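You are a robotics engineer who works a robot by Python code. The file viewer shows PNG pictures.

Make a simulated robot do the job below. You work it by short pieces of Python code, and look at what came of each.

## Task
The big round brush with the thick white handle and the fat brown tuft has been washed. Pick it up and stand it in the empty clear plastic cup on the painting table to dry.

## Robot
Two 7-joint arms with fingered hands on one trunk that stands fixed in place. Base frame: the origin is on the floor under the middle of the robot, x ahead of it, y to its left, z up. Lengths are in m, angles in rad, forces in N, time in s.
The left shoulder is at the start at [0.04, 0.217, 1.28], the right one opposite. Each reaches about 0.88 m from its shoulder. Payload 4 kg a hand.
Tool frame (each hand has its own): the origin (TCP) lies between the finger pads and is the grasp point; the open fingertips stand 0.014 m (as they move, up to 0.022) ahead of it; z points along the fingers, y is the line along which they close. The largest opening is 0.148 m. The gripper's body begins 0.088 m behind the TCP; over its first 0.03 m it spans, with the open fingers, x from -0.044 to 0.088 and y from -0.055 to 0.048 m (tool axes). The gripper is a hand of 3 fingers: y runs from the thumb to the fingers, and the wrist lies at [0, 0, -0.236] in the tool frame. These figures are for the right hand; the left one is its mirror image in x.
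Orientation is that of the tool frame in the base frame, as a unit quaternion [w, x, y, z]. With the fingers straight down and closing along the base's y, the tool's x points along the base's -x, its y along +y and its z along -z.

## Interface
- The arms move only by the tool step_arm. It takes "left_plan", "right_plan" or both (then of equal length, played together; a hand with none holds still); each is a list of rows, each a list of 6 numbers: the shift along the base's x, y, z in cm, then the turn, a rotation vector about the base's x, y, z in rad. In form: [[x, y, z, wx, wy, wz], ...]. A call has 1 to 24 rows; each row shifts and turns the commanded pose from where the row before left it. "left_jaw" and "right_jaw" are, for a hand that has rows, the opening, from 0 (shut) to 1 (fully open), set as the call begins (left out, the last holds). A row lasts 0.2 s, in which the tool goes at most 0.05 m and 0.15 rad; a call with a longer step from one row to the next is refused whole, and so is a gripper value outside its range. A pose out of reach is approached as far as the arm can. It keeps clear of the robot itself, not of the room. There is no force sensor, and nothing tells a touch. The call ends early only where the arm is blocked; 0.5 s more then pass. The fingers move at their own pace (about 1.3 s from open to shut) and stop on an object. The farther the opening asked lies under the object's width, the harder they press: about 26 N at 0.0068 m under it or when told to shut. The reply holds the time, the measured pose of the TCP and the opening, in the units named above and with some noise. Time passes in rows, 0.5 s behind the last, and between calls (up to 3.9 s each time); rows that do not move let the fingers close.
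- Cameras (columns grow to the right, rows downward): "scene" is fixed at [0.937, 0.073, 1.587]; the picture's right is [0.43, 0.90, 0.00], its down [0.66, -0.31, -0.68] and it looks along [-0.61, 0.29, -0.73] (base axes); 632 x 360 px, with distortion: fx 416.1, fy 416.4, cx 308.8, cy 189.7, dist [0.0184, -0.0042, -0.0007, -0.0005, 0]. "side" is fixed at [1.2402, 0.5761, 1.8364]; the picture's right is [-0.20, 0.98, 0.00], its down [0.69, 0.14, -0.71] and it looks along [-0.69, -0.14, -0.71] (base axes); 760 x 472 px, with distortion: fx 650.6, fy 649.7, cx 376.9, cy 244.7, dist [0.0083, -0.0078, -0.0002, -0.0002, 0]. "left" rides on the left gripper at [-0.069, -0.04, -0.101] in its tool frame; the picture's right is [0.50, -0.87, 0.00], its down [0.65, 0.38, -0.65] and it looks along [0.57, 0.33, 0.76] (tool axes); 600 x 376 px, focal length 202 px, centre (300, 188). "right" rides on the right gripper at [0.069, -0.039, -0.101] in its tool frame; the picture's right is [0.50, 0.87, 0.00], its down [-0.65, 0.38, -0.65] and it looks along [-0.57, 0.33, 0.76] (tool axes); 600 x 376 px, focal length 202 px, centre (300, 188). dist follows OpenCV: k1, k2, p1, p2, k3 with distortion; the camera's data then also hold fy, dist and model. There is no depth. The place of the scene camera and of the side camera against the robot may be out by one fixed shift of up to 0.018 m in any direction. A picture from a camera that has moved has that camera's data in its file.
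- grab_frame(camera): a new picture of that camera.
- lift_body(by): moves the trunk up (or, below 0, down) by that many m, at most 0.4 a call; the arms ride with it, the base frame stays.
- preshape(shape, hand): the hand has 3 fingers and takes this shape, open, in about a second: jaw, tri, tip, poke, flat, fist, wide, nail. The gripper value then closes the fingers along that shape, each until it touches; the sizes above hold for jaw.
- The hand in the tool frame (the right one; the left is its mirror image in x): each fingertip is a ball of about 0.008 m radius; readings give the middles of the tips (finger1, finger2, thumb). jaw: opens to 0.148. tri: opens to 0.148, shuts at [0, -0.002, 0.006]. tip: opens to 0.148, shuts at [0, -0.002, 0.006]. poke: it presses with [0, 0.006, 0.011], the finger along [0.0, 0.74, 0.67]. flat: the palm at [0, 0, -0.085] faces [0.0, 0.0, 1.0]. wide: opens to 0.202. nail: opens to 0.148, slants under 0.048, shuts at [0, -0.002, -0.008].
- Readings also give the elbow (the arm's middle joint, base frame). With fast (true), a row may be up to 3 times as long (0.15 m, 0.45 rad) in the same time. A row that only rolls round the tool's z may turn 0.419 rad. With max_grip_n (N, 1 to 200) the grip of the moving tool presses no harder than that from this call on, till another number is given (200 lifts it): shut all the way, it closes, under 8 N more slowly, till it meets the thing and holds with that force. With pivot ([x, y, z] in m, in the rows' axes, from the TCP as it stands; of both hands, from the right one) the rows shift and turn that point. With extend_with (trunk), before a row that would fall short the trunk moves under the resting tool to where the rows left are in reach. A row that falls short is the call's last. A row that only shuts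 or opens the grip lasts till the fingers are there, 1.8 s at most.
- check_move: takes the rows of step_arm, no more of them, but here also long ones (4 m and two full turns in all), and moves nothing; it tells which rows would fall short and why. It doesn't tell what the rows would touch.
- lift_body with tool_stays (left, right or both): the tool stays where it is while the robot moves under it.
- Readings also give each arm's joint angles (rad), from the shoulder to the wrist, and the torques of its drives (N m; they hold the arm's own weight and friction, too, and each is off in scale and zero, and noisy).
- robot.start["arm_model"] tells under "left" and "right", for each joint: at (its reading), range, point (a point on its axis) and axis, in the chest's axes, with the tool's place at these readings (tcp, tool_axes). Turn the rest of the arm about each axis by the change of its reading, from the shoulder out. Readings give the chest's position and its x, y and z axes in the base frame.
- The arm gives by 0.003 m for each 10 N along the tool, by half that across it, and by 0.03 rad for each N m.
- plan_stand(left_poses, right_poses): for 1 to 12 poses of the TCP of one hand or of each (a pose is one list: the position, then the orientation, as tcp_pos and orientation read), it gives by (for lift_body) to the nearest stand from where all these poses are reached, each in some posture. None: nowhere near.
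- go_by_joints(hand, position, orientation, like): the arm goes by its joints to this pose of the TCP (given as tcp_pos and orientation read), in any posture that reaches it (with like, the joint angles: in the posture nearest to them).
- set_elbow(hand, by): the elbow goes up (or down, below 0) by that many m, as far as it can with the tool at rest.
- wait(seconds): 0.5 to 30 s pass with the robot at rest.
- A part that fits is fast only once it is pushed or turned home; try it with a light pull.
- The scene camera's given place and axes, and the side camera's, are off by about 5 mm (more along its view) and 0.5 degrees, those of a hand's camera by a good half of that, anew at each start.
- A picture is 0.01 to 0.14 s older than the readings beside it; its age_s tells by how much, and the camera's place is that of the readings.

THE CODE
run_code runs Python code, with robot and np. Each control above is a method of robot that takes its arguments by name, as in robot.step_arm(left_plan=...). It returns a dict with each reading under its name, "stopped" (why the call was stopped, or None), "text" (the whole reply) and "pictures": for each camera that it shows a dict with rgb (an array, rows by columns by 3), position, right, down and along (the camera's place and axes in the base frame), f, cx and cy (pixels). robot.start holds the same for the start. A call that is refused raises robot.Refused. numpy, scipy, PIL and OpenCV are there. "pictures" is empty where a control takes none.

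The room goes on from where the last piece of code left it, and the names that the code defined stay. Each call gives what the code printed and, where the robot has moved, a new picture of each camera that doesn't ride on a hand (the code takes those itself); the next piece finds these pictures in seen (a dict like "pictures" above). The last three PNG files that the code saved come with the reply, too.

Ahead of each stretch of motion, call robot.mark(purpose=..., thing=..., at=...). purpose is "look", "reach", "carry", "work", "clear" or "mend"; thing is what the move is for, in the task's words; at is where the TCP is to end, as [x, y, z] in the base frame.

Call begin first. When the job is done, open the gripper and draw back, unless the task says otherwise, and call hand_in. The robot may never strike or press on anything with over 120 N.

Request:
begin()

```text
The code runs in /workdir/runs/start0.
time: 0.0
left_tcp_pos: [0.3474, 0.4653, 1.2033]
left_orientation: [0.0, 0.0, 1.0, 0.0]
left_finger_gap: 0.1479
left_shape: jaw
left_fingertips: [[-0.0707, 0.0401, 0.0058], [0.0711, 0.0407, 0.006], [0.0005, -0.0819, 0.0069]]
left_joint angles: [1.693, -0.087, 1.148, 1.932, 0.312, 2.494, 1.812]
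left_joint torques: [13.88, -1.61, -6.98, -0.91, -0.08, -0.13, -0.11]
left_elbow: [0.4036, 0.2135, 1.3375]
right_tcp_pos: [0.3822, 0.02, 1.1639]
right_orientation: [0.0, 0.0, 1.0, -0.001]
right_finger_gap: 0.1478
right_shape: jaw
right_fingertips: [[0.0713, 0.0414, 0.006], [-0.0707, 0.0404, 0.006], [0.0007, -0.082, 0.006]]
right_joint angles: [1.744, 0.187, -1.363, 1.904, -2.084, 2.159, 2.574]
right_joint torques: [21.71, 0.86, 8.95, -1.96, -0.02, 0.06, -0.08]
right_elbow: [0.4006, -0.2545, 1.3502]
trunk travel left (down, up): [-0.45, 0.056]
chest position: [0.0053, 0.0005, 1.2797]
chest axes: [[1.0, -0.0002, -0.0046], [0.0002, 1.0, -0.001], [0.0046, 0.001, 1.0]]
at 0 s; pictures: scene, side
```

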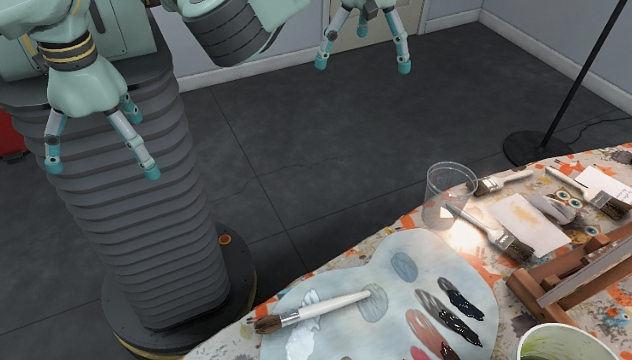

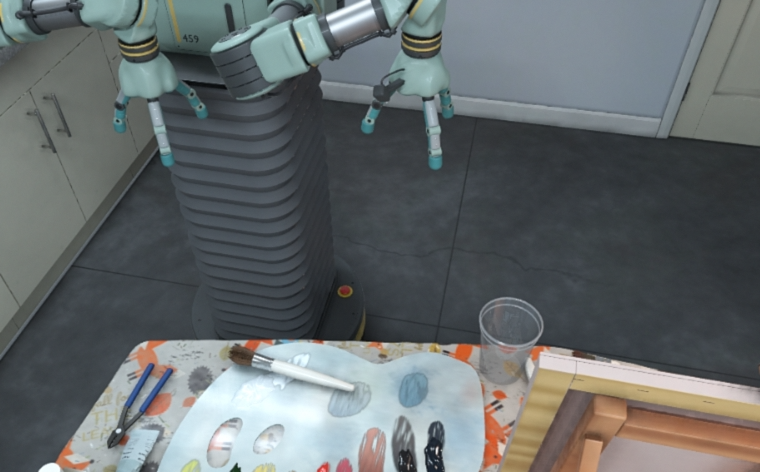

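```python
from PIL import Image
import json
st=robot.start
print(st.keys())
for k,p in st['pictures'].items():
    print(k,{a:(b if a!='rgb' else b.shape) for a,b in p.items()})
print(st['arm_model'])
def crop(p,box,s,name):
    im=Image.fromarray(np.asarray(p['rgb']).astype(np.uint8)).crop(box)
    im=im.resize((im.width*s,im.height*s),Image.BICUBIC); im.save(name)
crop(st['pictures']['scene'],(220,130,632,360),3,'a.png')
crop(st['pictures']['side'],(180,270,620,472),3,'b.png')
```

```text
dict_keys(['stopped', 'text', 'time', 'left_tcp_pos', 'left_orientation', 'left_finger_gap', 'left_shape', 'left_fingertips', 'left_joint angles', 'left_joint torques', 'left_elbow', 'right_tcp_pos', 'right_orientation', 'right_finger_gap', 'right_shape', 'right_fingertips', 'right_joint angles', 'right_joint torques', 'right_elbow', 'trunk travel left (down, up)', 'chest position', 'chest axes', 'pictures', 'arm_model'])
scene {'position': array([0.937, 0.073, 1.587]), 'right': array([0.4264, 0.9045, 0.    ]), 'down': array([ 0.6644, -0.3132, -0.6786]), 'along': array([-0.6138,  0.2893, -0.7345]), 'f': 416.1, 'cx': 308.8, 'cy': 189.7, 'fy': 416.4, 'dist': array([ 0.0184, -0.0042, -0.0007, -0.0005,  0.    ]), 'model': 'radial', 'age_s': 0.101, 'rgb': (360, 632, 3)}
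right {'position': array([ 0.3142, -0.0204,  1.264 ]), 'right': array([-5.013e-01,  8.653e-01, -4.000e-04]), 'down': array([0.6559, 0.3804, 0.6519]), 'along': array([ 0.5643,  0.3265, -0.7583]), 'f': 201.6, 'cx': 300.0, 'cy': 188.0, 'age_s': 0.027, 'rgb': (376, 600, 3)}
left {'position': array([0.416 , 0.4254, 1.3045]), 'right': array([-4.982e-01, -8.671e-01,  6.000e-04]), 'down': array([-0.656 ,  0.3773,  0.6537]), 'along': array([-0.567 ,  0.3252, -0.7568]), 'f': 201.6, 'cx': 300.0, 'cy': 188.0, 'age_s': 0.031, 'rgb': (376, 600, 3)}
side {'position': array([1.2402, 0.5761, 1.8364]), 'right': array([-0.2044,  0.9789,  0.    ]), 'down': array([ 0.6914,  0.1443, -0.7079]), 'along': array([-0.693 , -0.1447, -0.7063]), 'f': 650.6, 'cx': 376.9, 'cy': 244.7, 'fy': 649.7, 'dist': array([ 0.0083, -0.0078, -0.0002, -0.0002,  0.    ]), 'model': 'radial', 'age_s': 0.065, 'rgb': (472, 760, 3)}
{'left': {'at': [1.69314, -0.08709, 1.14773, 1.93138, 0.31241, 2.49495, 1.81183], 'range': [[-1.15192, 2.96706], [-0.40143, 2.56563], [-2.56563, 2.56563], [0.03491, 2.51327], [-2.86234, 2.86234], [-2.86234, 2.86234], [-3.00197, 3.00197]], 'point': [[0.0341, 0.1452, 0.0011], [0.0341, 0.2153, 0.0012], [0.1423, 0.2058, 0.015], [0.3958, 0.2108, 0.0598], [0.3951, 0.2963, 0.0986], [0.3339, 0.4625, 0.1641], [0.3344, 0.4626, 0.1091]], 'axis': [[0.0, -1.0, -0.001], [-0.1267, -0.001, 0.9919], [-0.9882, 0.0871, -0.1261], [-0.1509, -0.4098, 0.8996], [0.3237, -0.8803, -0.3468], [-0.211, -0.8416, 0.4972], [-0.0086, -0.0014, 1.0]], 'slides': [False, False, False, False, False, False, False], 'tcp': [0.336, 0.4629, -0.0715], 'tool_axes': [[-1.0, 0.0001, -0.0086], [0.0001, 1.0, 0.0014], [0.0086, 0.0014, -1.0]]}, 'right': {'at': [1.74411, 0.18605, -1.36345, 1.90381, -2.08427, 2.15967, 2.57401], 'range': [[-1.15192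, 2.96706], [-0.40143, 2.56563], [-2.56563, 2.56563], [0.03491, 2.51327], [-2.86234, 2.86234], [-2.86234, 2.86234], [-3.00197, 3.00197]], 'point': [[0.0341, -0.1476, 0.0008], [0.0341, -0.2178, 0.0008], [0.14, -0.2381, 0.0198], [0.3916, -0.2565, 0.0713], [0.4043, -0.1661, 0.0933], [0.3698, 0.0169, 0.1246], [0.3703, 0.017, 0.0696]], 'axis': [[0.0, -1.0, -0.001], [0.1769, 0.0009, -0.9842], [0.9672, -0.1851, 0.1737], [-0.2106, -0.2033, 0.9562], [-0.1822, 0.9692, 0.1659], [-0.726, 0.4661, -0.5056], [0.0082, 0.0012, -1.0]], 'slides': [False, False, False, False, False, False, False], 'tcp': [0.3718, 0.0172, -0.111], 'tool_axes': [[-1.0, 0.0, -0.0082], [0.0, 1.0, 0.0012], [0.0082, 0.0012, -1.0]]}}
at 0 s; pictures: a.png, b.png
```

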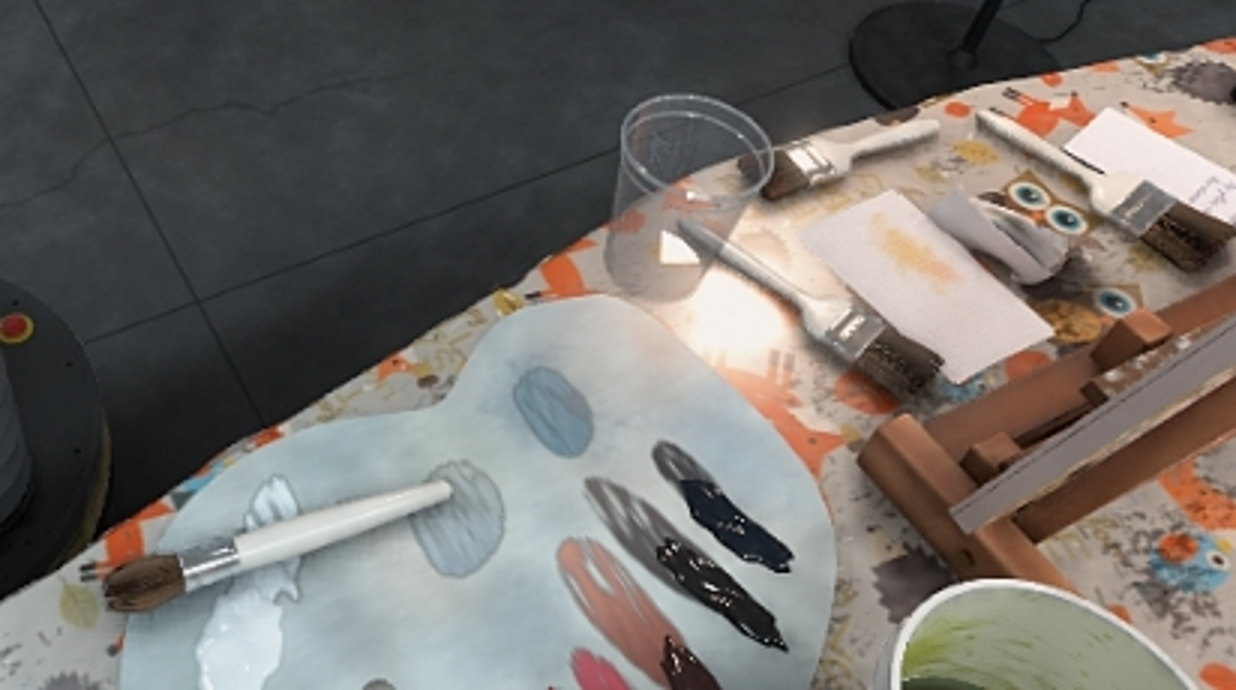

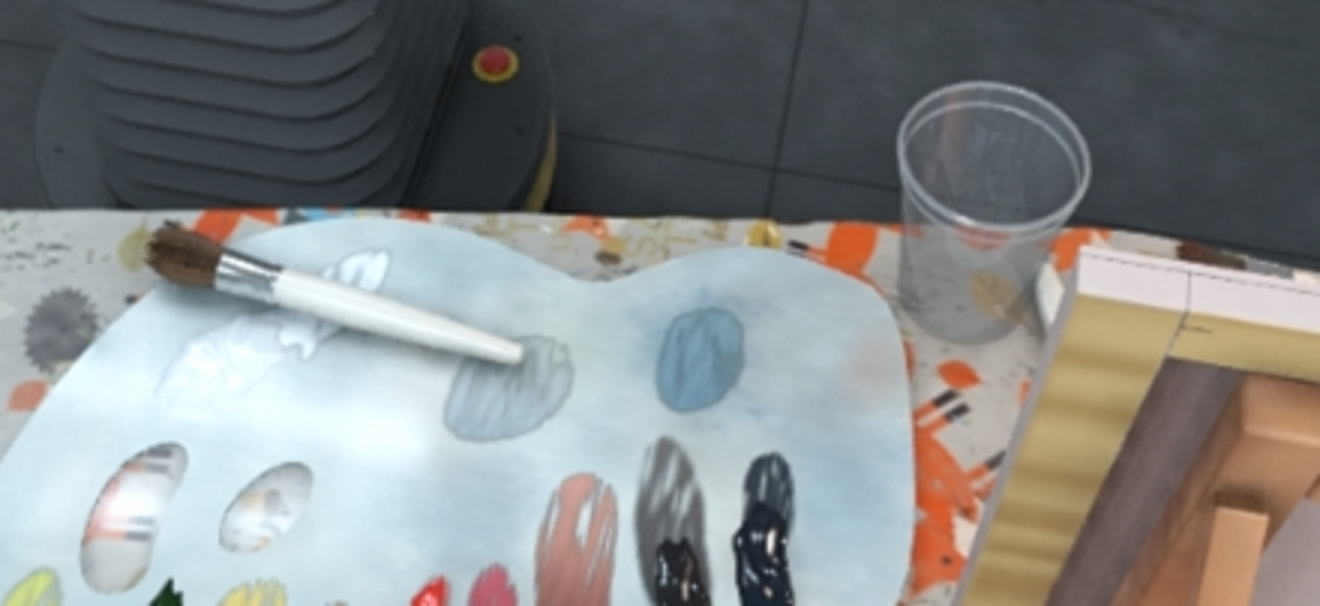

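```python
import cv2
P0=st['pictures']
def ray(p,uv):
    K=np.array([[p['f'],0,p['cx']],[0,p.get('fy',p['f']),p['cy']],[0,0,1.]])
    d=np.array(p.get('dist',np.zeros(5)),float)
    xy=cv2.undistortPoints(np.array([[uv]],float),K,d)[0,0]
    v=xy[0]*np.array(p['right'])+xy[1]*np.array(p['down'])+np.array(p['along'])
    return np.array(p['position'],float),v/np.linalg.norm(v)
def proj(p,X):
    X=np.atleast_2d(X)-np.array(p['position'])
    c=np.stack([X@np.array(p['right']),X@np.array(p['down']),X@np.array(p['along'])],1)
    K=np.array([[p['f'],0,p['cx']],[0,p.get('fy',p['f']),p['cy']],[0,0,1.]])
    d=np.array(p.get('dist',np.zeros(5)),float)
    return cv2.projectPoints(c,np.zeros(3),np.zeros(3),K,d)[0][:,0]
def tri(obs):
    A=np.zeros((3,3));b=np.zeros(3);R=[]
    for p,uv in obs:
        o,v=ray(p,uv);M=np.eye(3)-np.outer(v,v);A+=M;b+=M@o;R.append((o,M))
    X=np.linalg.solve(A,b)
    return X,[round(float(np.linalg.norm(M@(X-o))),4) for o,M in R]
def onz(p,uv,z):
    o,v=ray(p,uv);return o+v*(z-o[2])/v[2]
S=lambda x,y:(220+(x+.5)/3-.5,130+(y+.5)/3-.5)
D=lambda x,y:(180+(x+.5)/3-.5,270+(y+.5)/3-.5)
for n,a,b in [('handle end',(451,490),(523,353)),('ferrule/handle',(237,553),(277,286)),('ferrule/tuft',(182,574),(218,268)),('tuft tip',(105,591),(148,247)),('cup rim c',(697,150),(993,158)),('cup bottom',(655,257),(965,295)),('blue blob',(552,412),(701,359)),('notch',(430,408),(595,282)),('navy top',(665,441),(772,453))]:
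    print(n,tri([(P0['scene'],S(*a)),(P0['side'],D(*b))]))
for k in ['left','right']:
    crop(P0[k],(0,0,600,376),2,k+'.png')
```

```text
handle end (array([0.57815476, 0.39090035, 0.75987715]), [0.0046, 0.0046])
ferrule/handle (array([0.56453478, 0.22501164, 0.77086504]), [0.0013, 0.0013])
ferrule/tuft (array([0.56334444, 0.18422185, 0.77567285]), [0.0025, 0.0025])
tuft tip (array([0.55226125, 0.13202995, 0.771702  ]), [0.0007, 0.0007])
cup rim c (array([0.46523939, 0.66347942, 0.89173965]), [0.0034, 0.0034])
cup bottom (array([0.46232336, 0.66657136, 0.7494429 ]), [0.0007, 0.0007])
blue blob (array([0.54867241, 0.50239404, 0.74541707]), [0.0033, 0.0033])
notch (array([0.49915984, 0.42185531, 0.73622026]), [0.0042, 0.0042])
navy top (array([0.61395404, 0.55721003, 0.76010976]), [0.0024, 0.0024])
at 0 s; pictures: left.png, right.png
```

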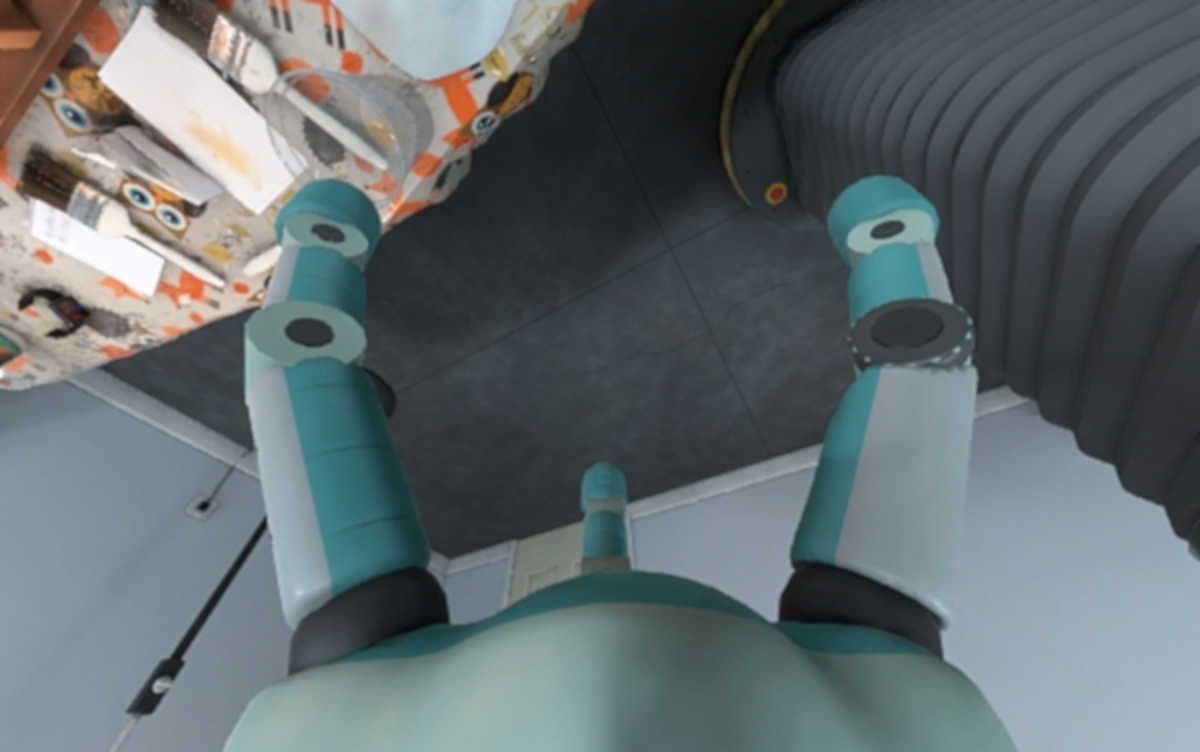

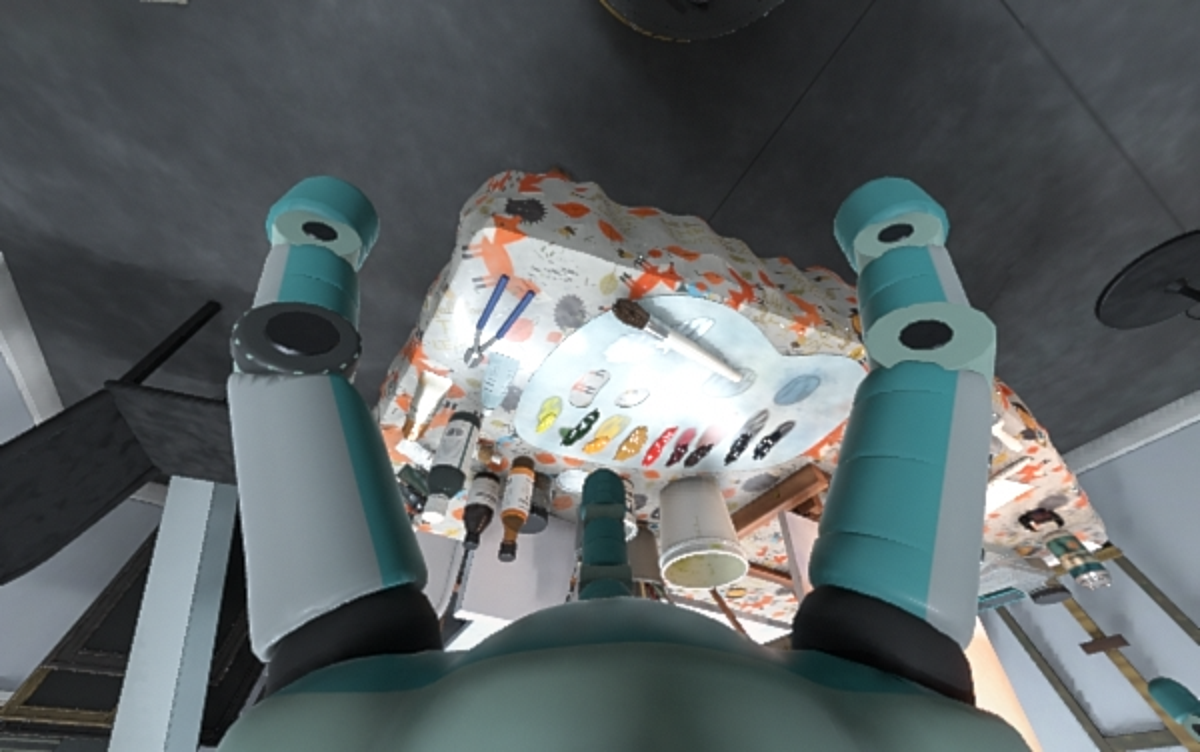

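```python
def avg(cam,n=6):
    ps=[robot.grab_frame(camera=cam)['pictures'][cam] for _ in range(n)]
    p=dict(ps[-1]); p['rgb']=np.mean([q['rgb'].astype(float) for q in ps],0)
    for k in ['position','right','down','along']: p[k]=np.mean([q[k] for q in ps],0)
    return p
A0={c:avg(c) for c in ['scene','side','left','right']}
from PIL import ImageDraw
def zoom(p,box,s,name=None,pts=None,lines=None,grid=10,gain=1.0):
    im=Image.fromarray(np.clip(np.asarray(p['rgb'],float)*gain,0,255).astype(np.uint8)).crop(box)
    im=im.resize((im.width*s,im.height*s),Image.LANCZOS); d=ImageDraw.Draw(im)
    f=lambda u,v:((u-box[0]+.5)*s-.5,(v-box[1]+.5)*s-.5)
    if grid:
        for u in range((box[0]//grid+1)*grid,box[2],grid):
            x,_=f(u,0); d.line([(x,0),(x,6)],fill=(255,255,0)); d.text((x-8,7),str(u),fill=(255,255,0))
        for v in range((box[1]//grid+1)*grid,box[3],grid):
            _,y=f(0,v); d.line([(0,y),(6,y)],fill=(255,255,0)); d.text((8,y-5),str(v),fill=(255,255,0))
    if pts is not None:
        for u,v in pts:
            x,y=f(u,v); d.ellipse([x-2,y-2,x+2,y+2],outline=(255,0,0),fill=(255,0,0))
    if lines is not None:
        for L in lines: d.line([f(u,v) for u,v in L],fill=(0,255,0))
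    if name: im.save(name)
    return im
from scipy.spatial.transform import Rotation as Rot
def Rq(q): return Rot.from_quat([q[1],q[2],q[3],q[0]])
def tips(r,h): return np.array(r[h+'_tcp_pos'])+Rq(r[h+'_orientation']).apply(np.array(r[h+'_fingertips']))
T=np.vstack([tips(st,'left'),tips(st,'right')])
print(T)
print(proj(A0['scene'],T)); print(proj(A0['side'],T))
zoom(A0['scene'],(20,20,440,200),3,'a.png',pts=proj(A0['scene'],T),grid=20)
zoom(A0['side'],(90,70,480,190),4,'b.png',pts=proj(A0['side'],T),grid=20)
zoom(A0['right'],(220,100,450,260),6,'c.png')
```

```text
[[ 0.4181      0.5054      1.1975    ]
 [ 0.2763      0.506       1.1973    ]
 [ 0.3469      0.3834      1.1964    ]
 [ 0.3109      0.06138792  1.15781721]
 [ 0.4529      0.06038792  1.15781921]
 [ 0.3815     -0.06201184  1.15806401]]
[[405.88735942  66.13716892]
 [364.93224589  31.07738613]
 [325.22325818  63.05436737]
 [142.25852493 116.92396939]
 [159.46684314 171.52360213]
 [ 65.05295966 165.34139822]]
[[439.26246077 165.0905275 ]
 [450.88421988 115.71228459]
 [373.31706256 130.92787516]
 [206.21281518 116.3178672 ]
 [173.18123946 162.82744461]
 [126.01932029 130.00465591]]
at 0 s; pictures: a.png, b.png, c.png
```

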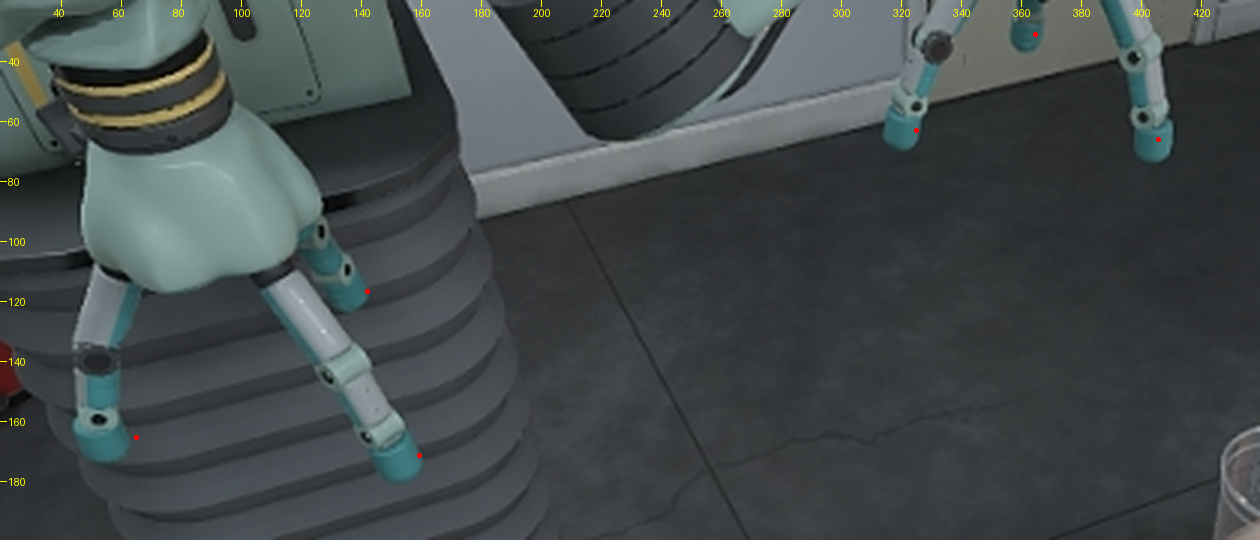

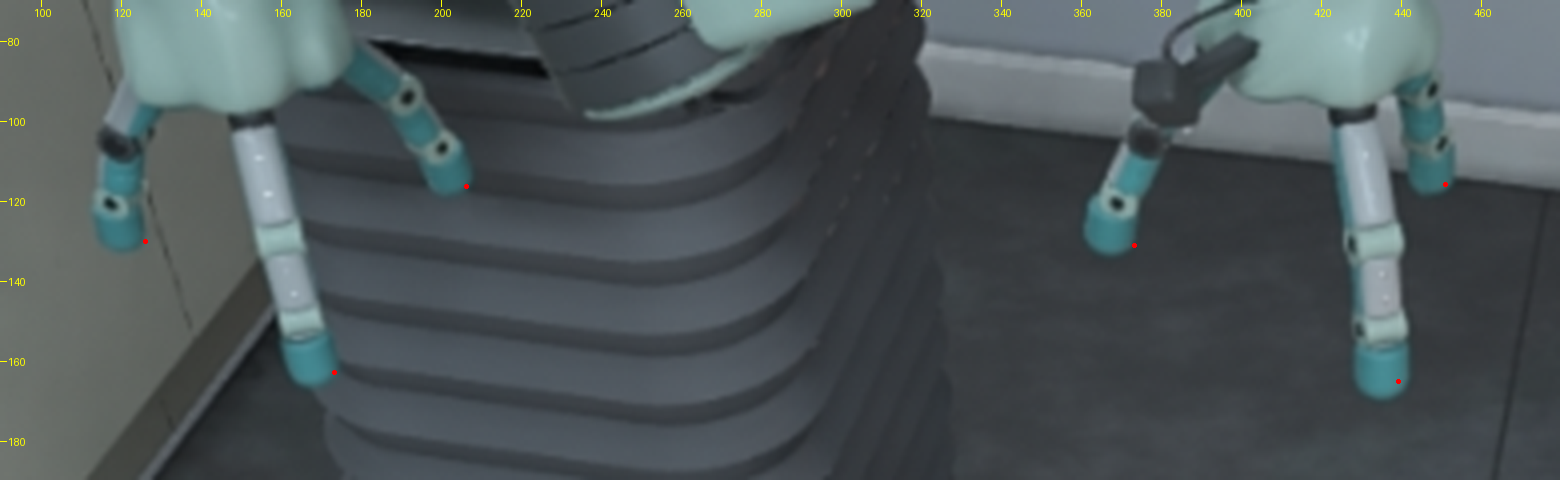

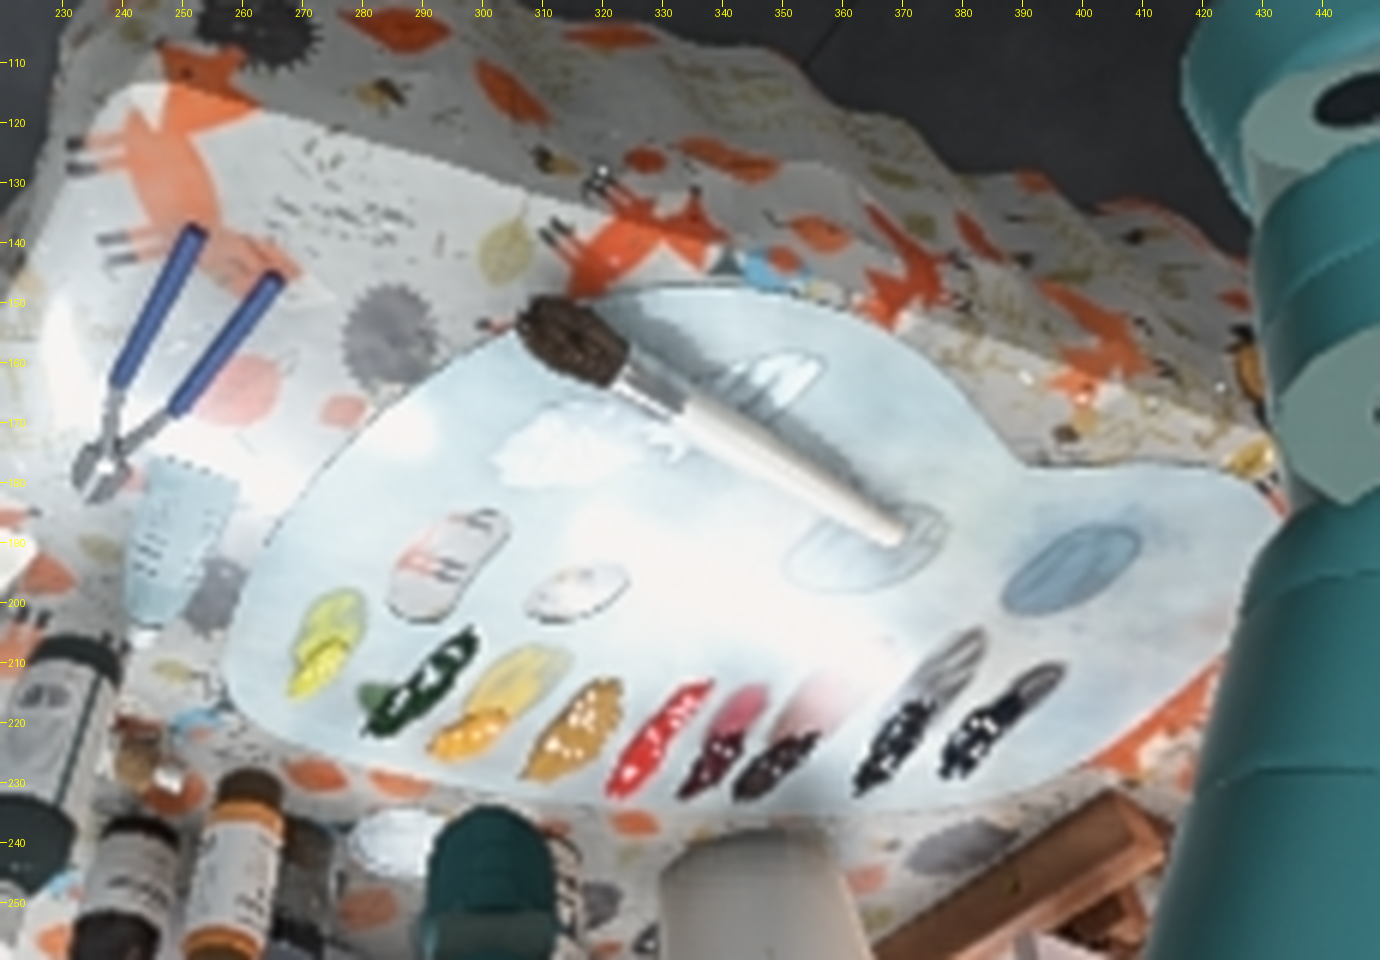

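```python
zoom(A0['scene'],(240,150,510,360),5,'a.png')
zoom(A0['side'],(100,285,560,472),4,'b.png',grid=20)
zoom(A0['left'],(40,0,300,150),6,'c.png')
```

```text
at 0 s; pictures: a.png, b.png, c.png
```

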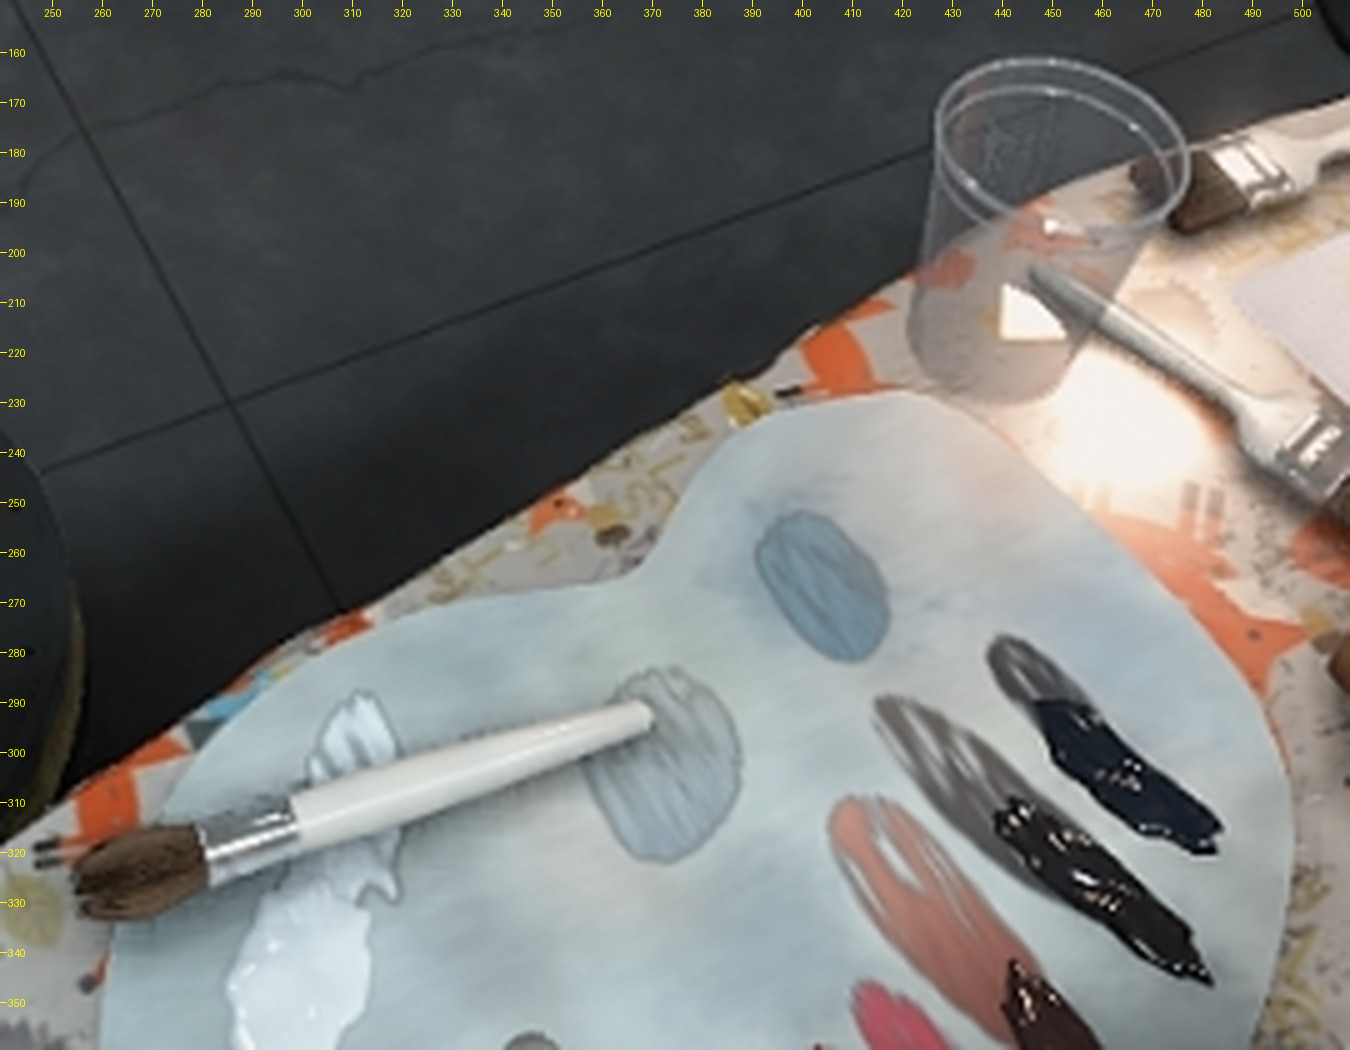

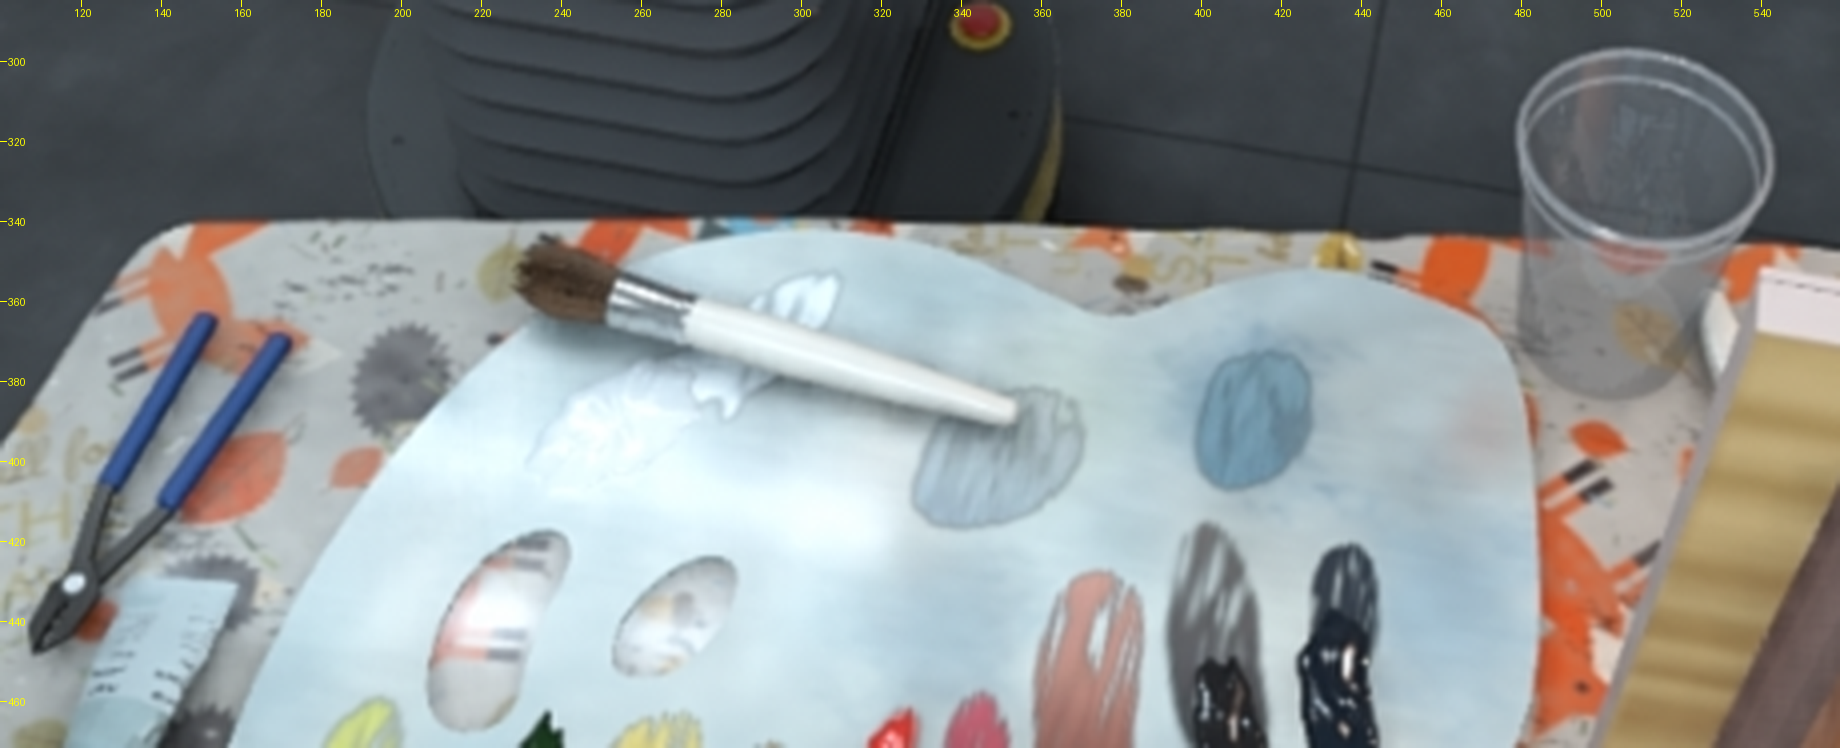

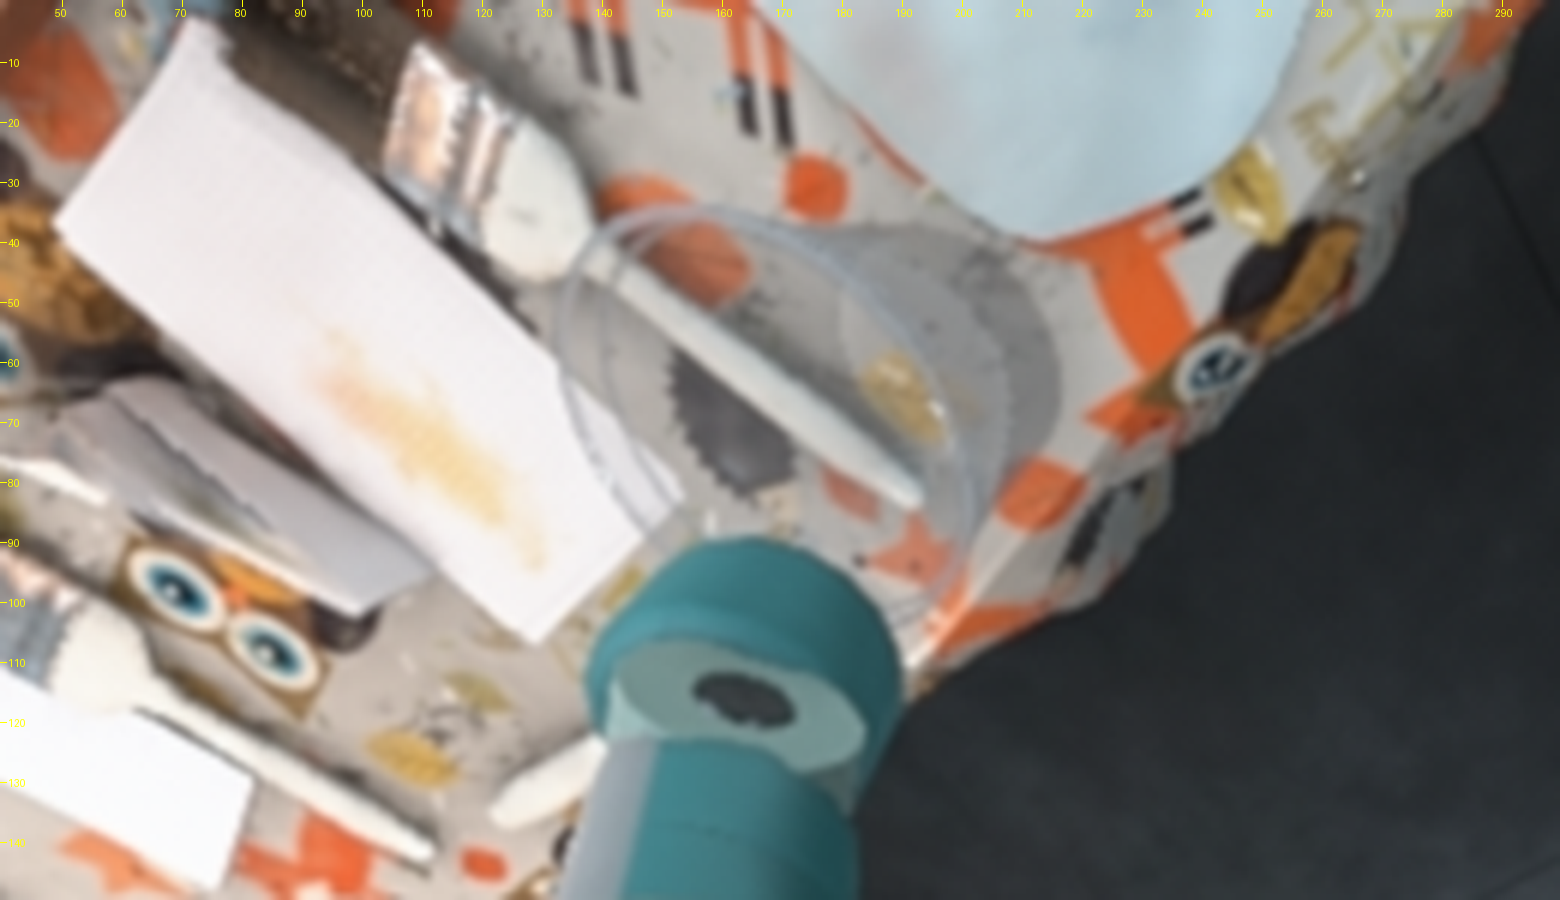

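```python
from scipy.optimize import least_squares
def Z(box,s): return lambda x,y:(box[0]+(x+.5)/s-.5,box[1]+(y+.5)/s-.5)
sc=Z((240,150),5); sd=Z((100,285),4); rt=Z((220,100),6); lf=Z((40,0),6); sc2=Z((20,20),3); sd2=Z((90,70),4)
pts={
'brown':{'scene':sc(611,535),'side':sd(1130,283),'right':rt(1066,433)},
'blue':{'scene':sc(822,586),'side':sd(1253,420),'right':rt(1071,570)},
'hend':{'scene':sc(652,713),'side':sd(1016,410),'right':rt(903,537)},
'fh':{'scene':sc(297,822),'side':sd(690,320),'right':rt(683,410)},
'ft':{'scene':sc(205,855),'side':sd(610,300),'right':rt(620,371)},
'tip':{'scene':sc(76,886),'side':sd(520,266),'right':rt(523,313)},
'foot':{'scene':sc(788,392),'side':sd(1384,267),'left':lf(1197,227)},
'yleaf':{'scene':sc(746,403),'side':sd(1338,252),'left':lf(1248,192),'right':rt(1252,458)},
'navy':{'scene':sc(998,636),'side':sd(1350,545),'right':rt(1062,667)},
'estop':{'scene':S(14,326),'side':sd(982,20),'left':(387.8,96.2)},
'hedge':{'side':sd(402,378),'right':rt(391,337)},
'pl1':{'side':sd(207,316),'right':rt(198,229)},
'pl2':{'side':sd(281,337),'right':rt(275,275)},
'piv':{'side':sd(74,583),'right':rt(106,467)},
'oleaf':{'side':sd(1597,439),'left':lf(816,188)},
'foot2':{'side':sd(1580,472),'left':lf(783,130)},
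'foot3':{'side':sd(1597,490),'left':lf(748,120)},
'flatend':{'scene':sc(1032,272),'left':lf(921,497)},
'gray':{'scene':sc(662,765),'side':sd(997,457),'right':rt(865,548)},
'gleaf':{'scene':sc(30,908),'right':rt(505,252)},
'foot4':{'scene':sc(45,848),'right':rt(555,228)},
'paper1':{'scene':S(891,190),'left':lf(537,643)},
'paper2':{'scene':S(1054,333),'left':lf(55,224)},
'eye1':{'scene':S(1027,196),'left':lf(271,655)},
'eye2':{'scene':S(1066,219),'left':lf(177,591)},
'hole':{'side':sd(675,616),'right':rt(577,592)},
'pink':{'side':sd(357,467),'right':rt(343,410)},
}
known=[('scene',T[0],sc2(1153,142)),('scene',T[1],sc2(1027,36)),('scene',T[2],sc2(901,133)),('scene',T[3],sc2(349,292)),('scene',T[4],sc2(397,461)),('scene',T[5],sc2(102,440)),
('side',T[0],sd2(1382,372)),('side',T[1],sd2(1430,172)),('side',T[2],sd2(1110,230)),('side',T[3],sd2(447,172)),('side',T[4],sd2(309,360)),('side',T[5],sd2(119,227))]
CAMS={c:(A0[c],c) for c in A0}   # view name -> (picture, physical camera)
def corr(p,cam,x):
    i={'scene':0,'side':1,'left':2,'right':3}[cam]
    d=x[3+6*i:6+6*i]; w=x[6+6*i:9+6*i]
    B=np.array([p['right'],p['down'],p['along']]).T
    q=dict(p); q['position']=np.array(p['position'])+B@d+(x[:3] if i<2 else 0)
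    B2=B@Rot.from_rotvec(w).as_matrix()
    q['right'],q['down'],q['along']=B2.T
    return q
def bundle(pts,known,CAMS,verbose=True):
    names=list(pts)
    X0=np.array([tri([(CAMS[c][0],uv) for c,uv in pts[n].items()])[0] for n in names])
    def res(x,show=False):
        C={v:corr(p,c,x) for v,(p,c) in CAMS.items()}
        r=[x[:3]/0.009]
        for i in range(4):
            k=1 if i<2 else 0.6
            r+= [x[3+6*i:6+6*i]/(np.array([.003,.003,.005])*k), x[6+6*i:9+6*i]/(0.006*k)]
        X=x[27:].reshape(-1,3)
        for n,Xi in zip(names,X):
            e={c:(proj(C[c],Xi)[0]-uv) for c,uv in pts[n].items()}
            r+=[v/0.6 for v in e.values()]
            if show: print(n,Xi.round(4),{c:v.round(1).tolist() for c,v in e.items()})
        for c,Xk,uv in known:
            e=proj(C[c],Xk)[0]-uv; r.append(e/1.3)
            if show: print(c,e.round(1))
        return np.concatenate(r)
    s=least_squares(res,np.r_[np.zeros(27),X0.ravel()],loss='soft_l1',f_scale=2,x_scale=0.01)
    if verbose: res(s.x,True); print(s.x[:3].round(4)); print(s.x[3:27].reshape(4,6).round(4))
    return s.x[:27],dict(zip(names,s.x[27:].reshape(-1,3)))
cx,X=bundle(pts,known,CAMS)
```

```text
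brown [0.4844 0.4369 0.7478] {'scene': [0.1, -0.0], 'side': [-0.2, 0.1], 'right': [0.3, -0.1]}
blue [0.5512 0.5111 0.7504] {'scene': [0.2, -0.2], 'side': [-0.1, 0.0], 'right': [-0.1, -0.2]}
hend [0.577  0.4011 0.7612] {'scene': [-0.3, -0.8], 'side': [0.0, 0.6], 'right': [-0.3, 0.2]}
fh [0.5644 0.237  0.7714] {'scene': [0.0, 0.1], 'side': [0.6, -0.3], 'right': [-1.2, 0.0]}
ft [0.5617 0.1963 0.7721] {'scene': [-0.2, 0.2], 'side': [1.1, -0.3], 'right': [-1.5, 0.2]}
tip [0.5533 0.1441 0.7736] {'scene': [0.0, 0.5], 'side': [-0.2, -0.3], 'right': [0.8, -0.0]}
foot [0.4477 0.5605 0.7473] {'scene': [-0.0, 0.1], 'side': [-0.1, -0.0], 'left': [-0.1, 0.1]}
yleaf [0.4459 0.5364 0.7495] {'scene': [-0.0, 0.0], 'side': [-0.2, 0.4], 'left': [0.2, 0.0], 'right': [0.6, 0.3]}
navy [0.6093 0.5662 0.7541] {'scene': [0.2, 0.2], 'side': [-0.1, -0.2], 'right': [0.1, -0.2]}
estop [-0.0742  0.2023  0.2604] {'scene': [0.5, 0.0], 'side': [-0.6, 0.2], 'left': [0.1, 0.7]}
hedge [0.6115 0.1016 0.7475] {'side': [-0.1, 0.0], 'right': [0.1, -0.0]}
pl1 [ 0.6014 -0.0034  0.7542] {'side': [0.1, -0.0], 'right': [-0.1, 0.0]}
pl2 [0.6052 0.0371 0.7538] {'side': [-0.1, 0.0], 'right': [0.1, -0.0]}
piv [0.7506 0.0051 0.7597] {'side': [0.0, 0.0], 'right': [-0.0, 0.0]}
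oleaf [0.5259 0.673  0.7473] {'side': [-0.3, 0.1], 'left': [-0.2, 0.3]}
foot2 [0.5433 0.6682 0.7451] {'side': [0.5, -0.2], 'left': [0.3, -0.5]}
foot3 [0.5513 0.6767 0.745 ] {'side': [0.5, -0.2], 'left': [0.3, -0.4]}
flatend [0.4361 0.7204 0.7494] {'scene': [-0.1, 0.0], 'left': [-0.1, 0.0]}
gray [0.5975 0.396  0.7517] {'scene': [0.1, -0.4], 'side': [-0.2, 0.3], 'right': [-0.0, -0.1]}
gleaf [0.5423 0.1257 0.7502] {'scene': [-0.0, 0.0], 'right': [0.0, 0.0]}
foot4 [0.5202 0.1399 0.7501] {'scene': [-0.1, 0.1], 'right': [0.2, 0.1]}
paper1 [0.482  0.9228 0.7441] {'scene': [-0.2, 0.2], 'left': [-0.2, 0.2]}
paper2 [0.6598 0.9241 0.7474] {'scene': [-0.2, 0.2], 'left': [-0.2, 0.2]}
eye1 [0.5394 1.0283 0.7461] {'scene': [0.3, -0.3], 'left': [0.2, -0.3]}
eye2 [0.5744 1.0357 0.7458] {'scene': [-0.1, 0.2], 'left': [-0.1, 0.2]}
hole [0.7071 0.2739 0.7531] {'side': [-0.1, 0.0], 'right': [0.2, -0.0]}
pink [0.6625 0.1004 0.7481] {'side': [-0.1, 0.0], 'right': [0.2, -0.0]}
scene [-0.8  0.1]
scene [ 0.1 -0.5]
scene [ 1.5 -0.5]
scene [-1.1  0.2]
scene [-0.6 -0.1]
scene [1.3 0.1]
side [-0.8 -0.6]
side [-0.4 -0.4]
side [1.2 0.4]
side [-0.7  0.1]
side [-0.1 -0.1]
side [0.5 0.1]
[-0.0075  0.0093 -0.0039]
[[-0.0002  0.0004  0.0005 -0.0013  0.0041 -0.0046]
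 [ 0.0014 -0.0004  0.0012 -0.0051 -0.0032 -0.0012]
 [ 0.001   0.0002 -0.0014 -0.0024 -0.0005  0.0053]
 [ 0.0003  0.0004 -0.0006 -0.0004  0.0024  0.0002]]
at 0 s; pictures: none, as the robot has not moved
```

```python
C0={v:corr(p,c,cx) for v,(p,c) in CAMS.items()}
rim={'scene':[sc(*a) for a in [(937,125),(955,85),(1000,63),(1040,60),(1100,72),(1160,108),(1188,160),(1170,208),(1110,230),(1040,222),(975,185),(945,152)]],
'side':[sd(*a) for a in [(1519,130),(1545,78),(1590,54),(1630,49),(1700,66),(1750,107),(1771,160),(1745,215),(1670,244),(1600,231),(1545,188)]],
'left':[lf(*a) for a in [(556,330),(570,268),(620,220),(690,206),(770,222),(850,280),(920,370),(965,480),(960,560),(575,430),(615,500)]]}
th=np.linspace(0,2*np.pi,721)
def circ(c,r): return np.array(c)+r*np.stack([np.cos(th),np.sin(th),0*th],1)
def fitc(obs,x0,C,zfix=None):
    def res(x):
        r=[]
        for c,U in obs.items():
            q=proj(C[c],circ([x[0],x[1],x[2] if zfix is None else zfix],x[3]))
            r+=[np.min(np.linalg.norm(q-u,axis=1)) for u in np.array(U)]
        return np.array(r)
    s=least_squares(res,x0,x_scale=0.01,diff_step=1e-3,loss='soft_l1'); return s.x,s.fun.round(1)
rx,e=fitc(rim,[0.465,0.67,0.89,0.055],C0);print(rx,e)
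base={'scene':[sc(*a) for a in [(907,325),(920,365),(960,395),(1005,403),(1045,393)]],'side':[sd(*a) for a in [(1530,345),(1560,382),(1610,397),(1660,385)]],'left':[lf(*a) for a in [(1060,370),(1040,300),(990,250),(930,228),(1045,430),(845,320)]]}
bx,e=fitc(base,[0.465,0.67,0.747,0.04],C0,0.747);print(bx,e)
ims=[]
for c,box,s in [('scene',(400,145,500,245),6),('side',(460,285,560,395),6),('left',(120,20,230,120),6)]:
    ims.append(zoom(C0[c],box,s,lines=[proj(C0[c],circ(rx[:3],rx[3])),proj(C0[c],circ([bx[0],bx[1],.747],bx[3]))]))
W=Image.new('RGB',(sum(i.width for i in ims),660));x=0
for i in ims: W.paste(i,(x,0));x+=i.width
W.save('a.png')
zoom(C0['scene'],(470,180,632,360),5,'b.png')
zoom(C0['side'],(470,330,760,472),4,'c.png',grid=20)
```

```text
[0.46389318 0.67012494 0.89629586 0.05606226] [0.1 0.3 0.5 0.6 0.5 0.1 0.3 0.6 0.  0.4 1.  0.3 0.  0.2 0.1 0.1 0.3 0.2
 0.5 0.2 0.3 0.6 1.3 0.3 0.1 0.2 0.6 1.4 0.5 0.3 0.4 0.7 0.2 0.2]
[0.46371145 0.66997192 0.74699862 0.03941086] [0.1 0.3 0.3 0.4 0.1 1.6 0.9 0.7 0.3 0.3 1.4 1.2 1.  0.8 0.5]
at 0 s; pictures: a.png, b.png, c.png
```

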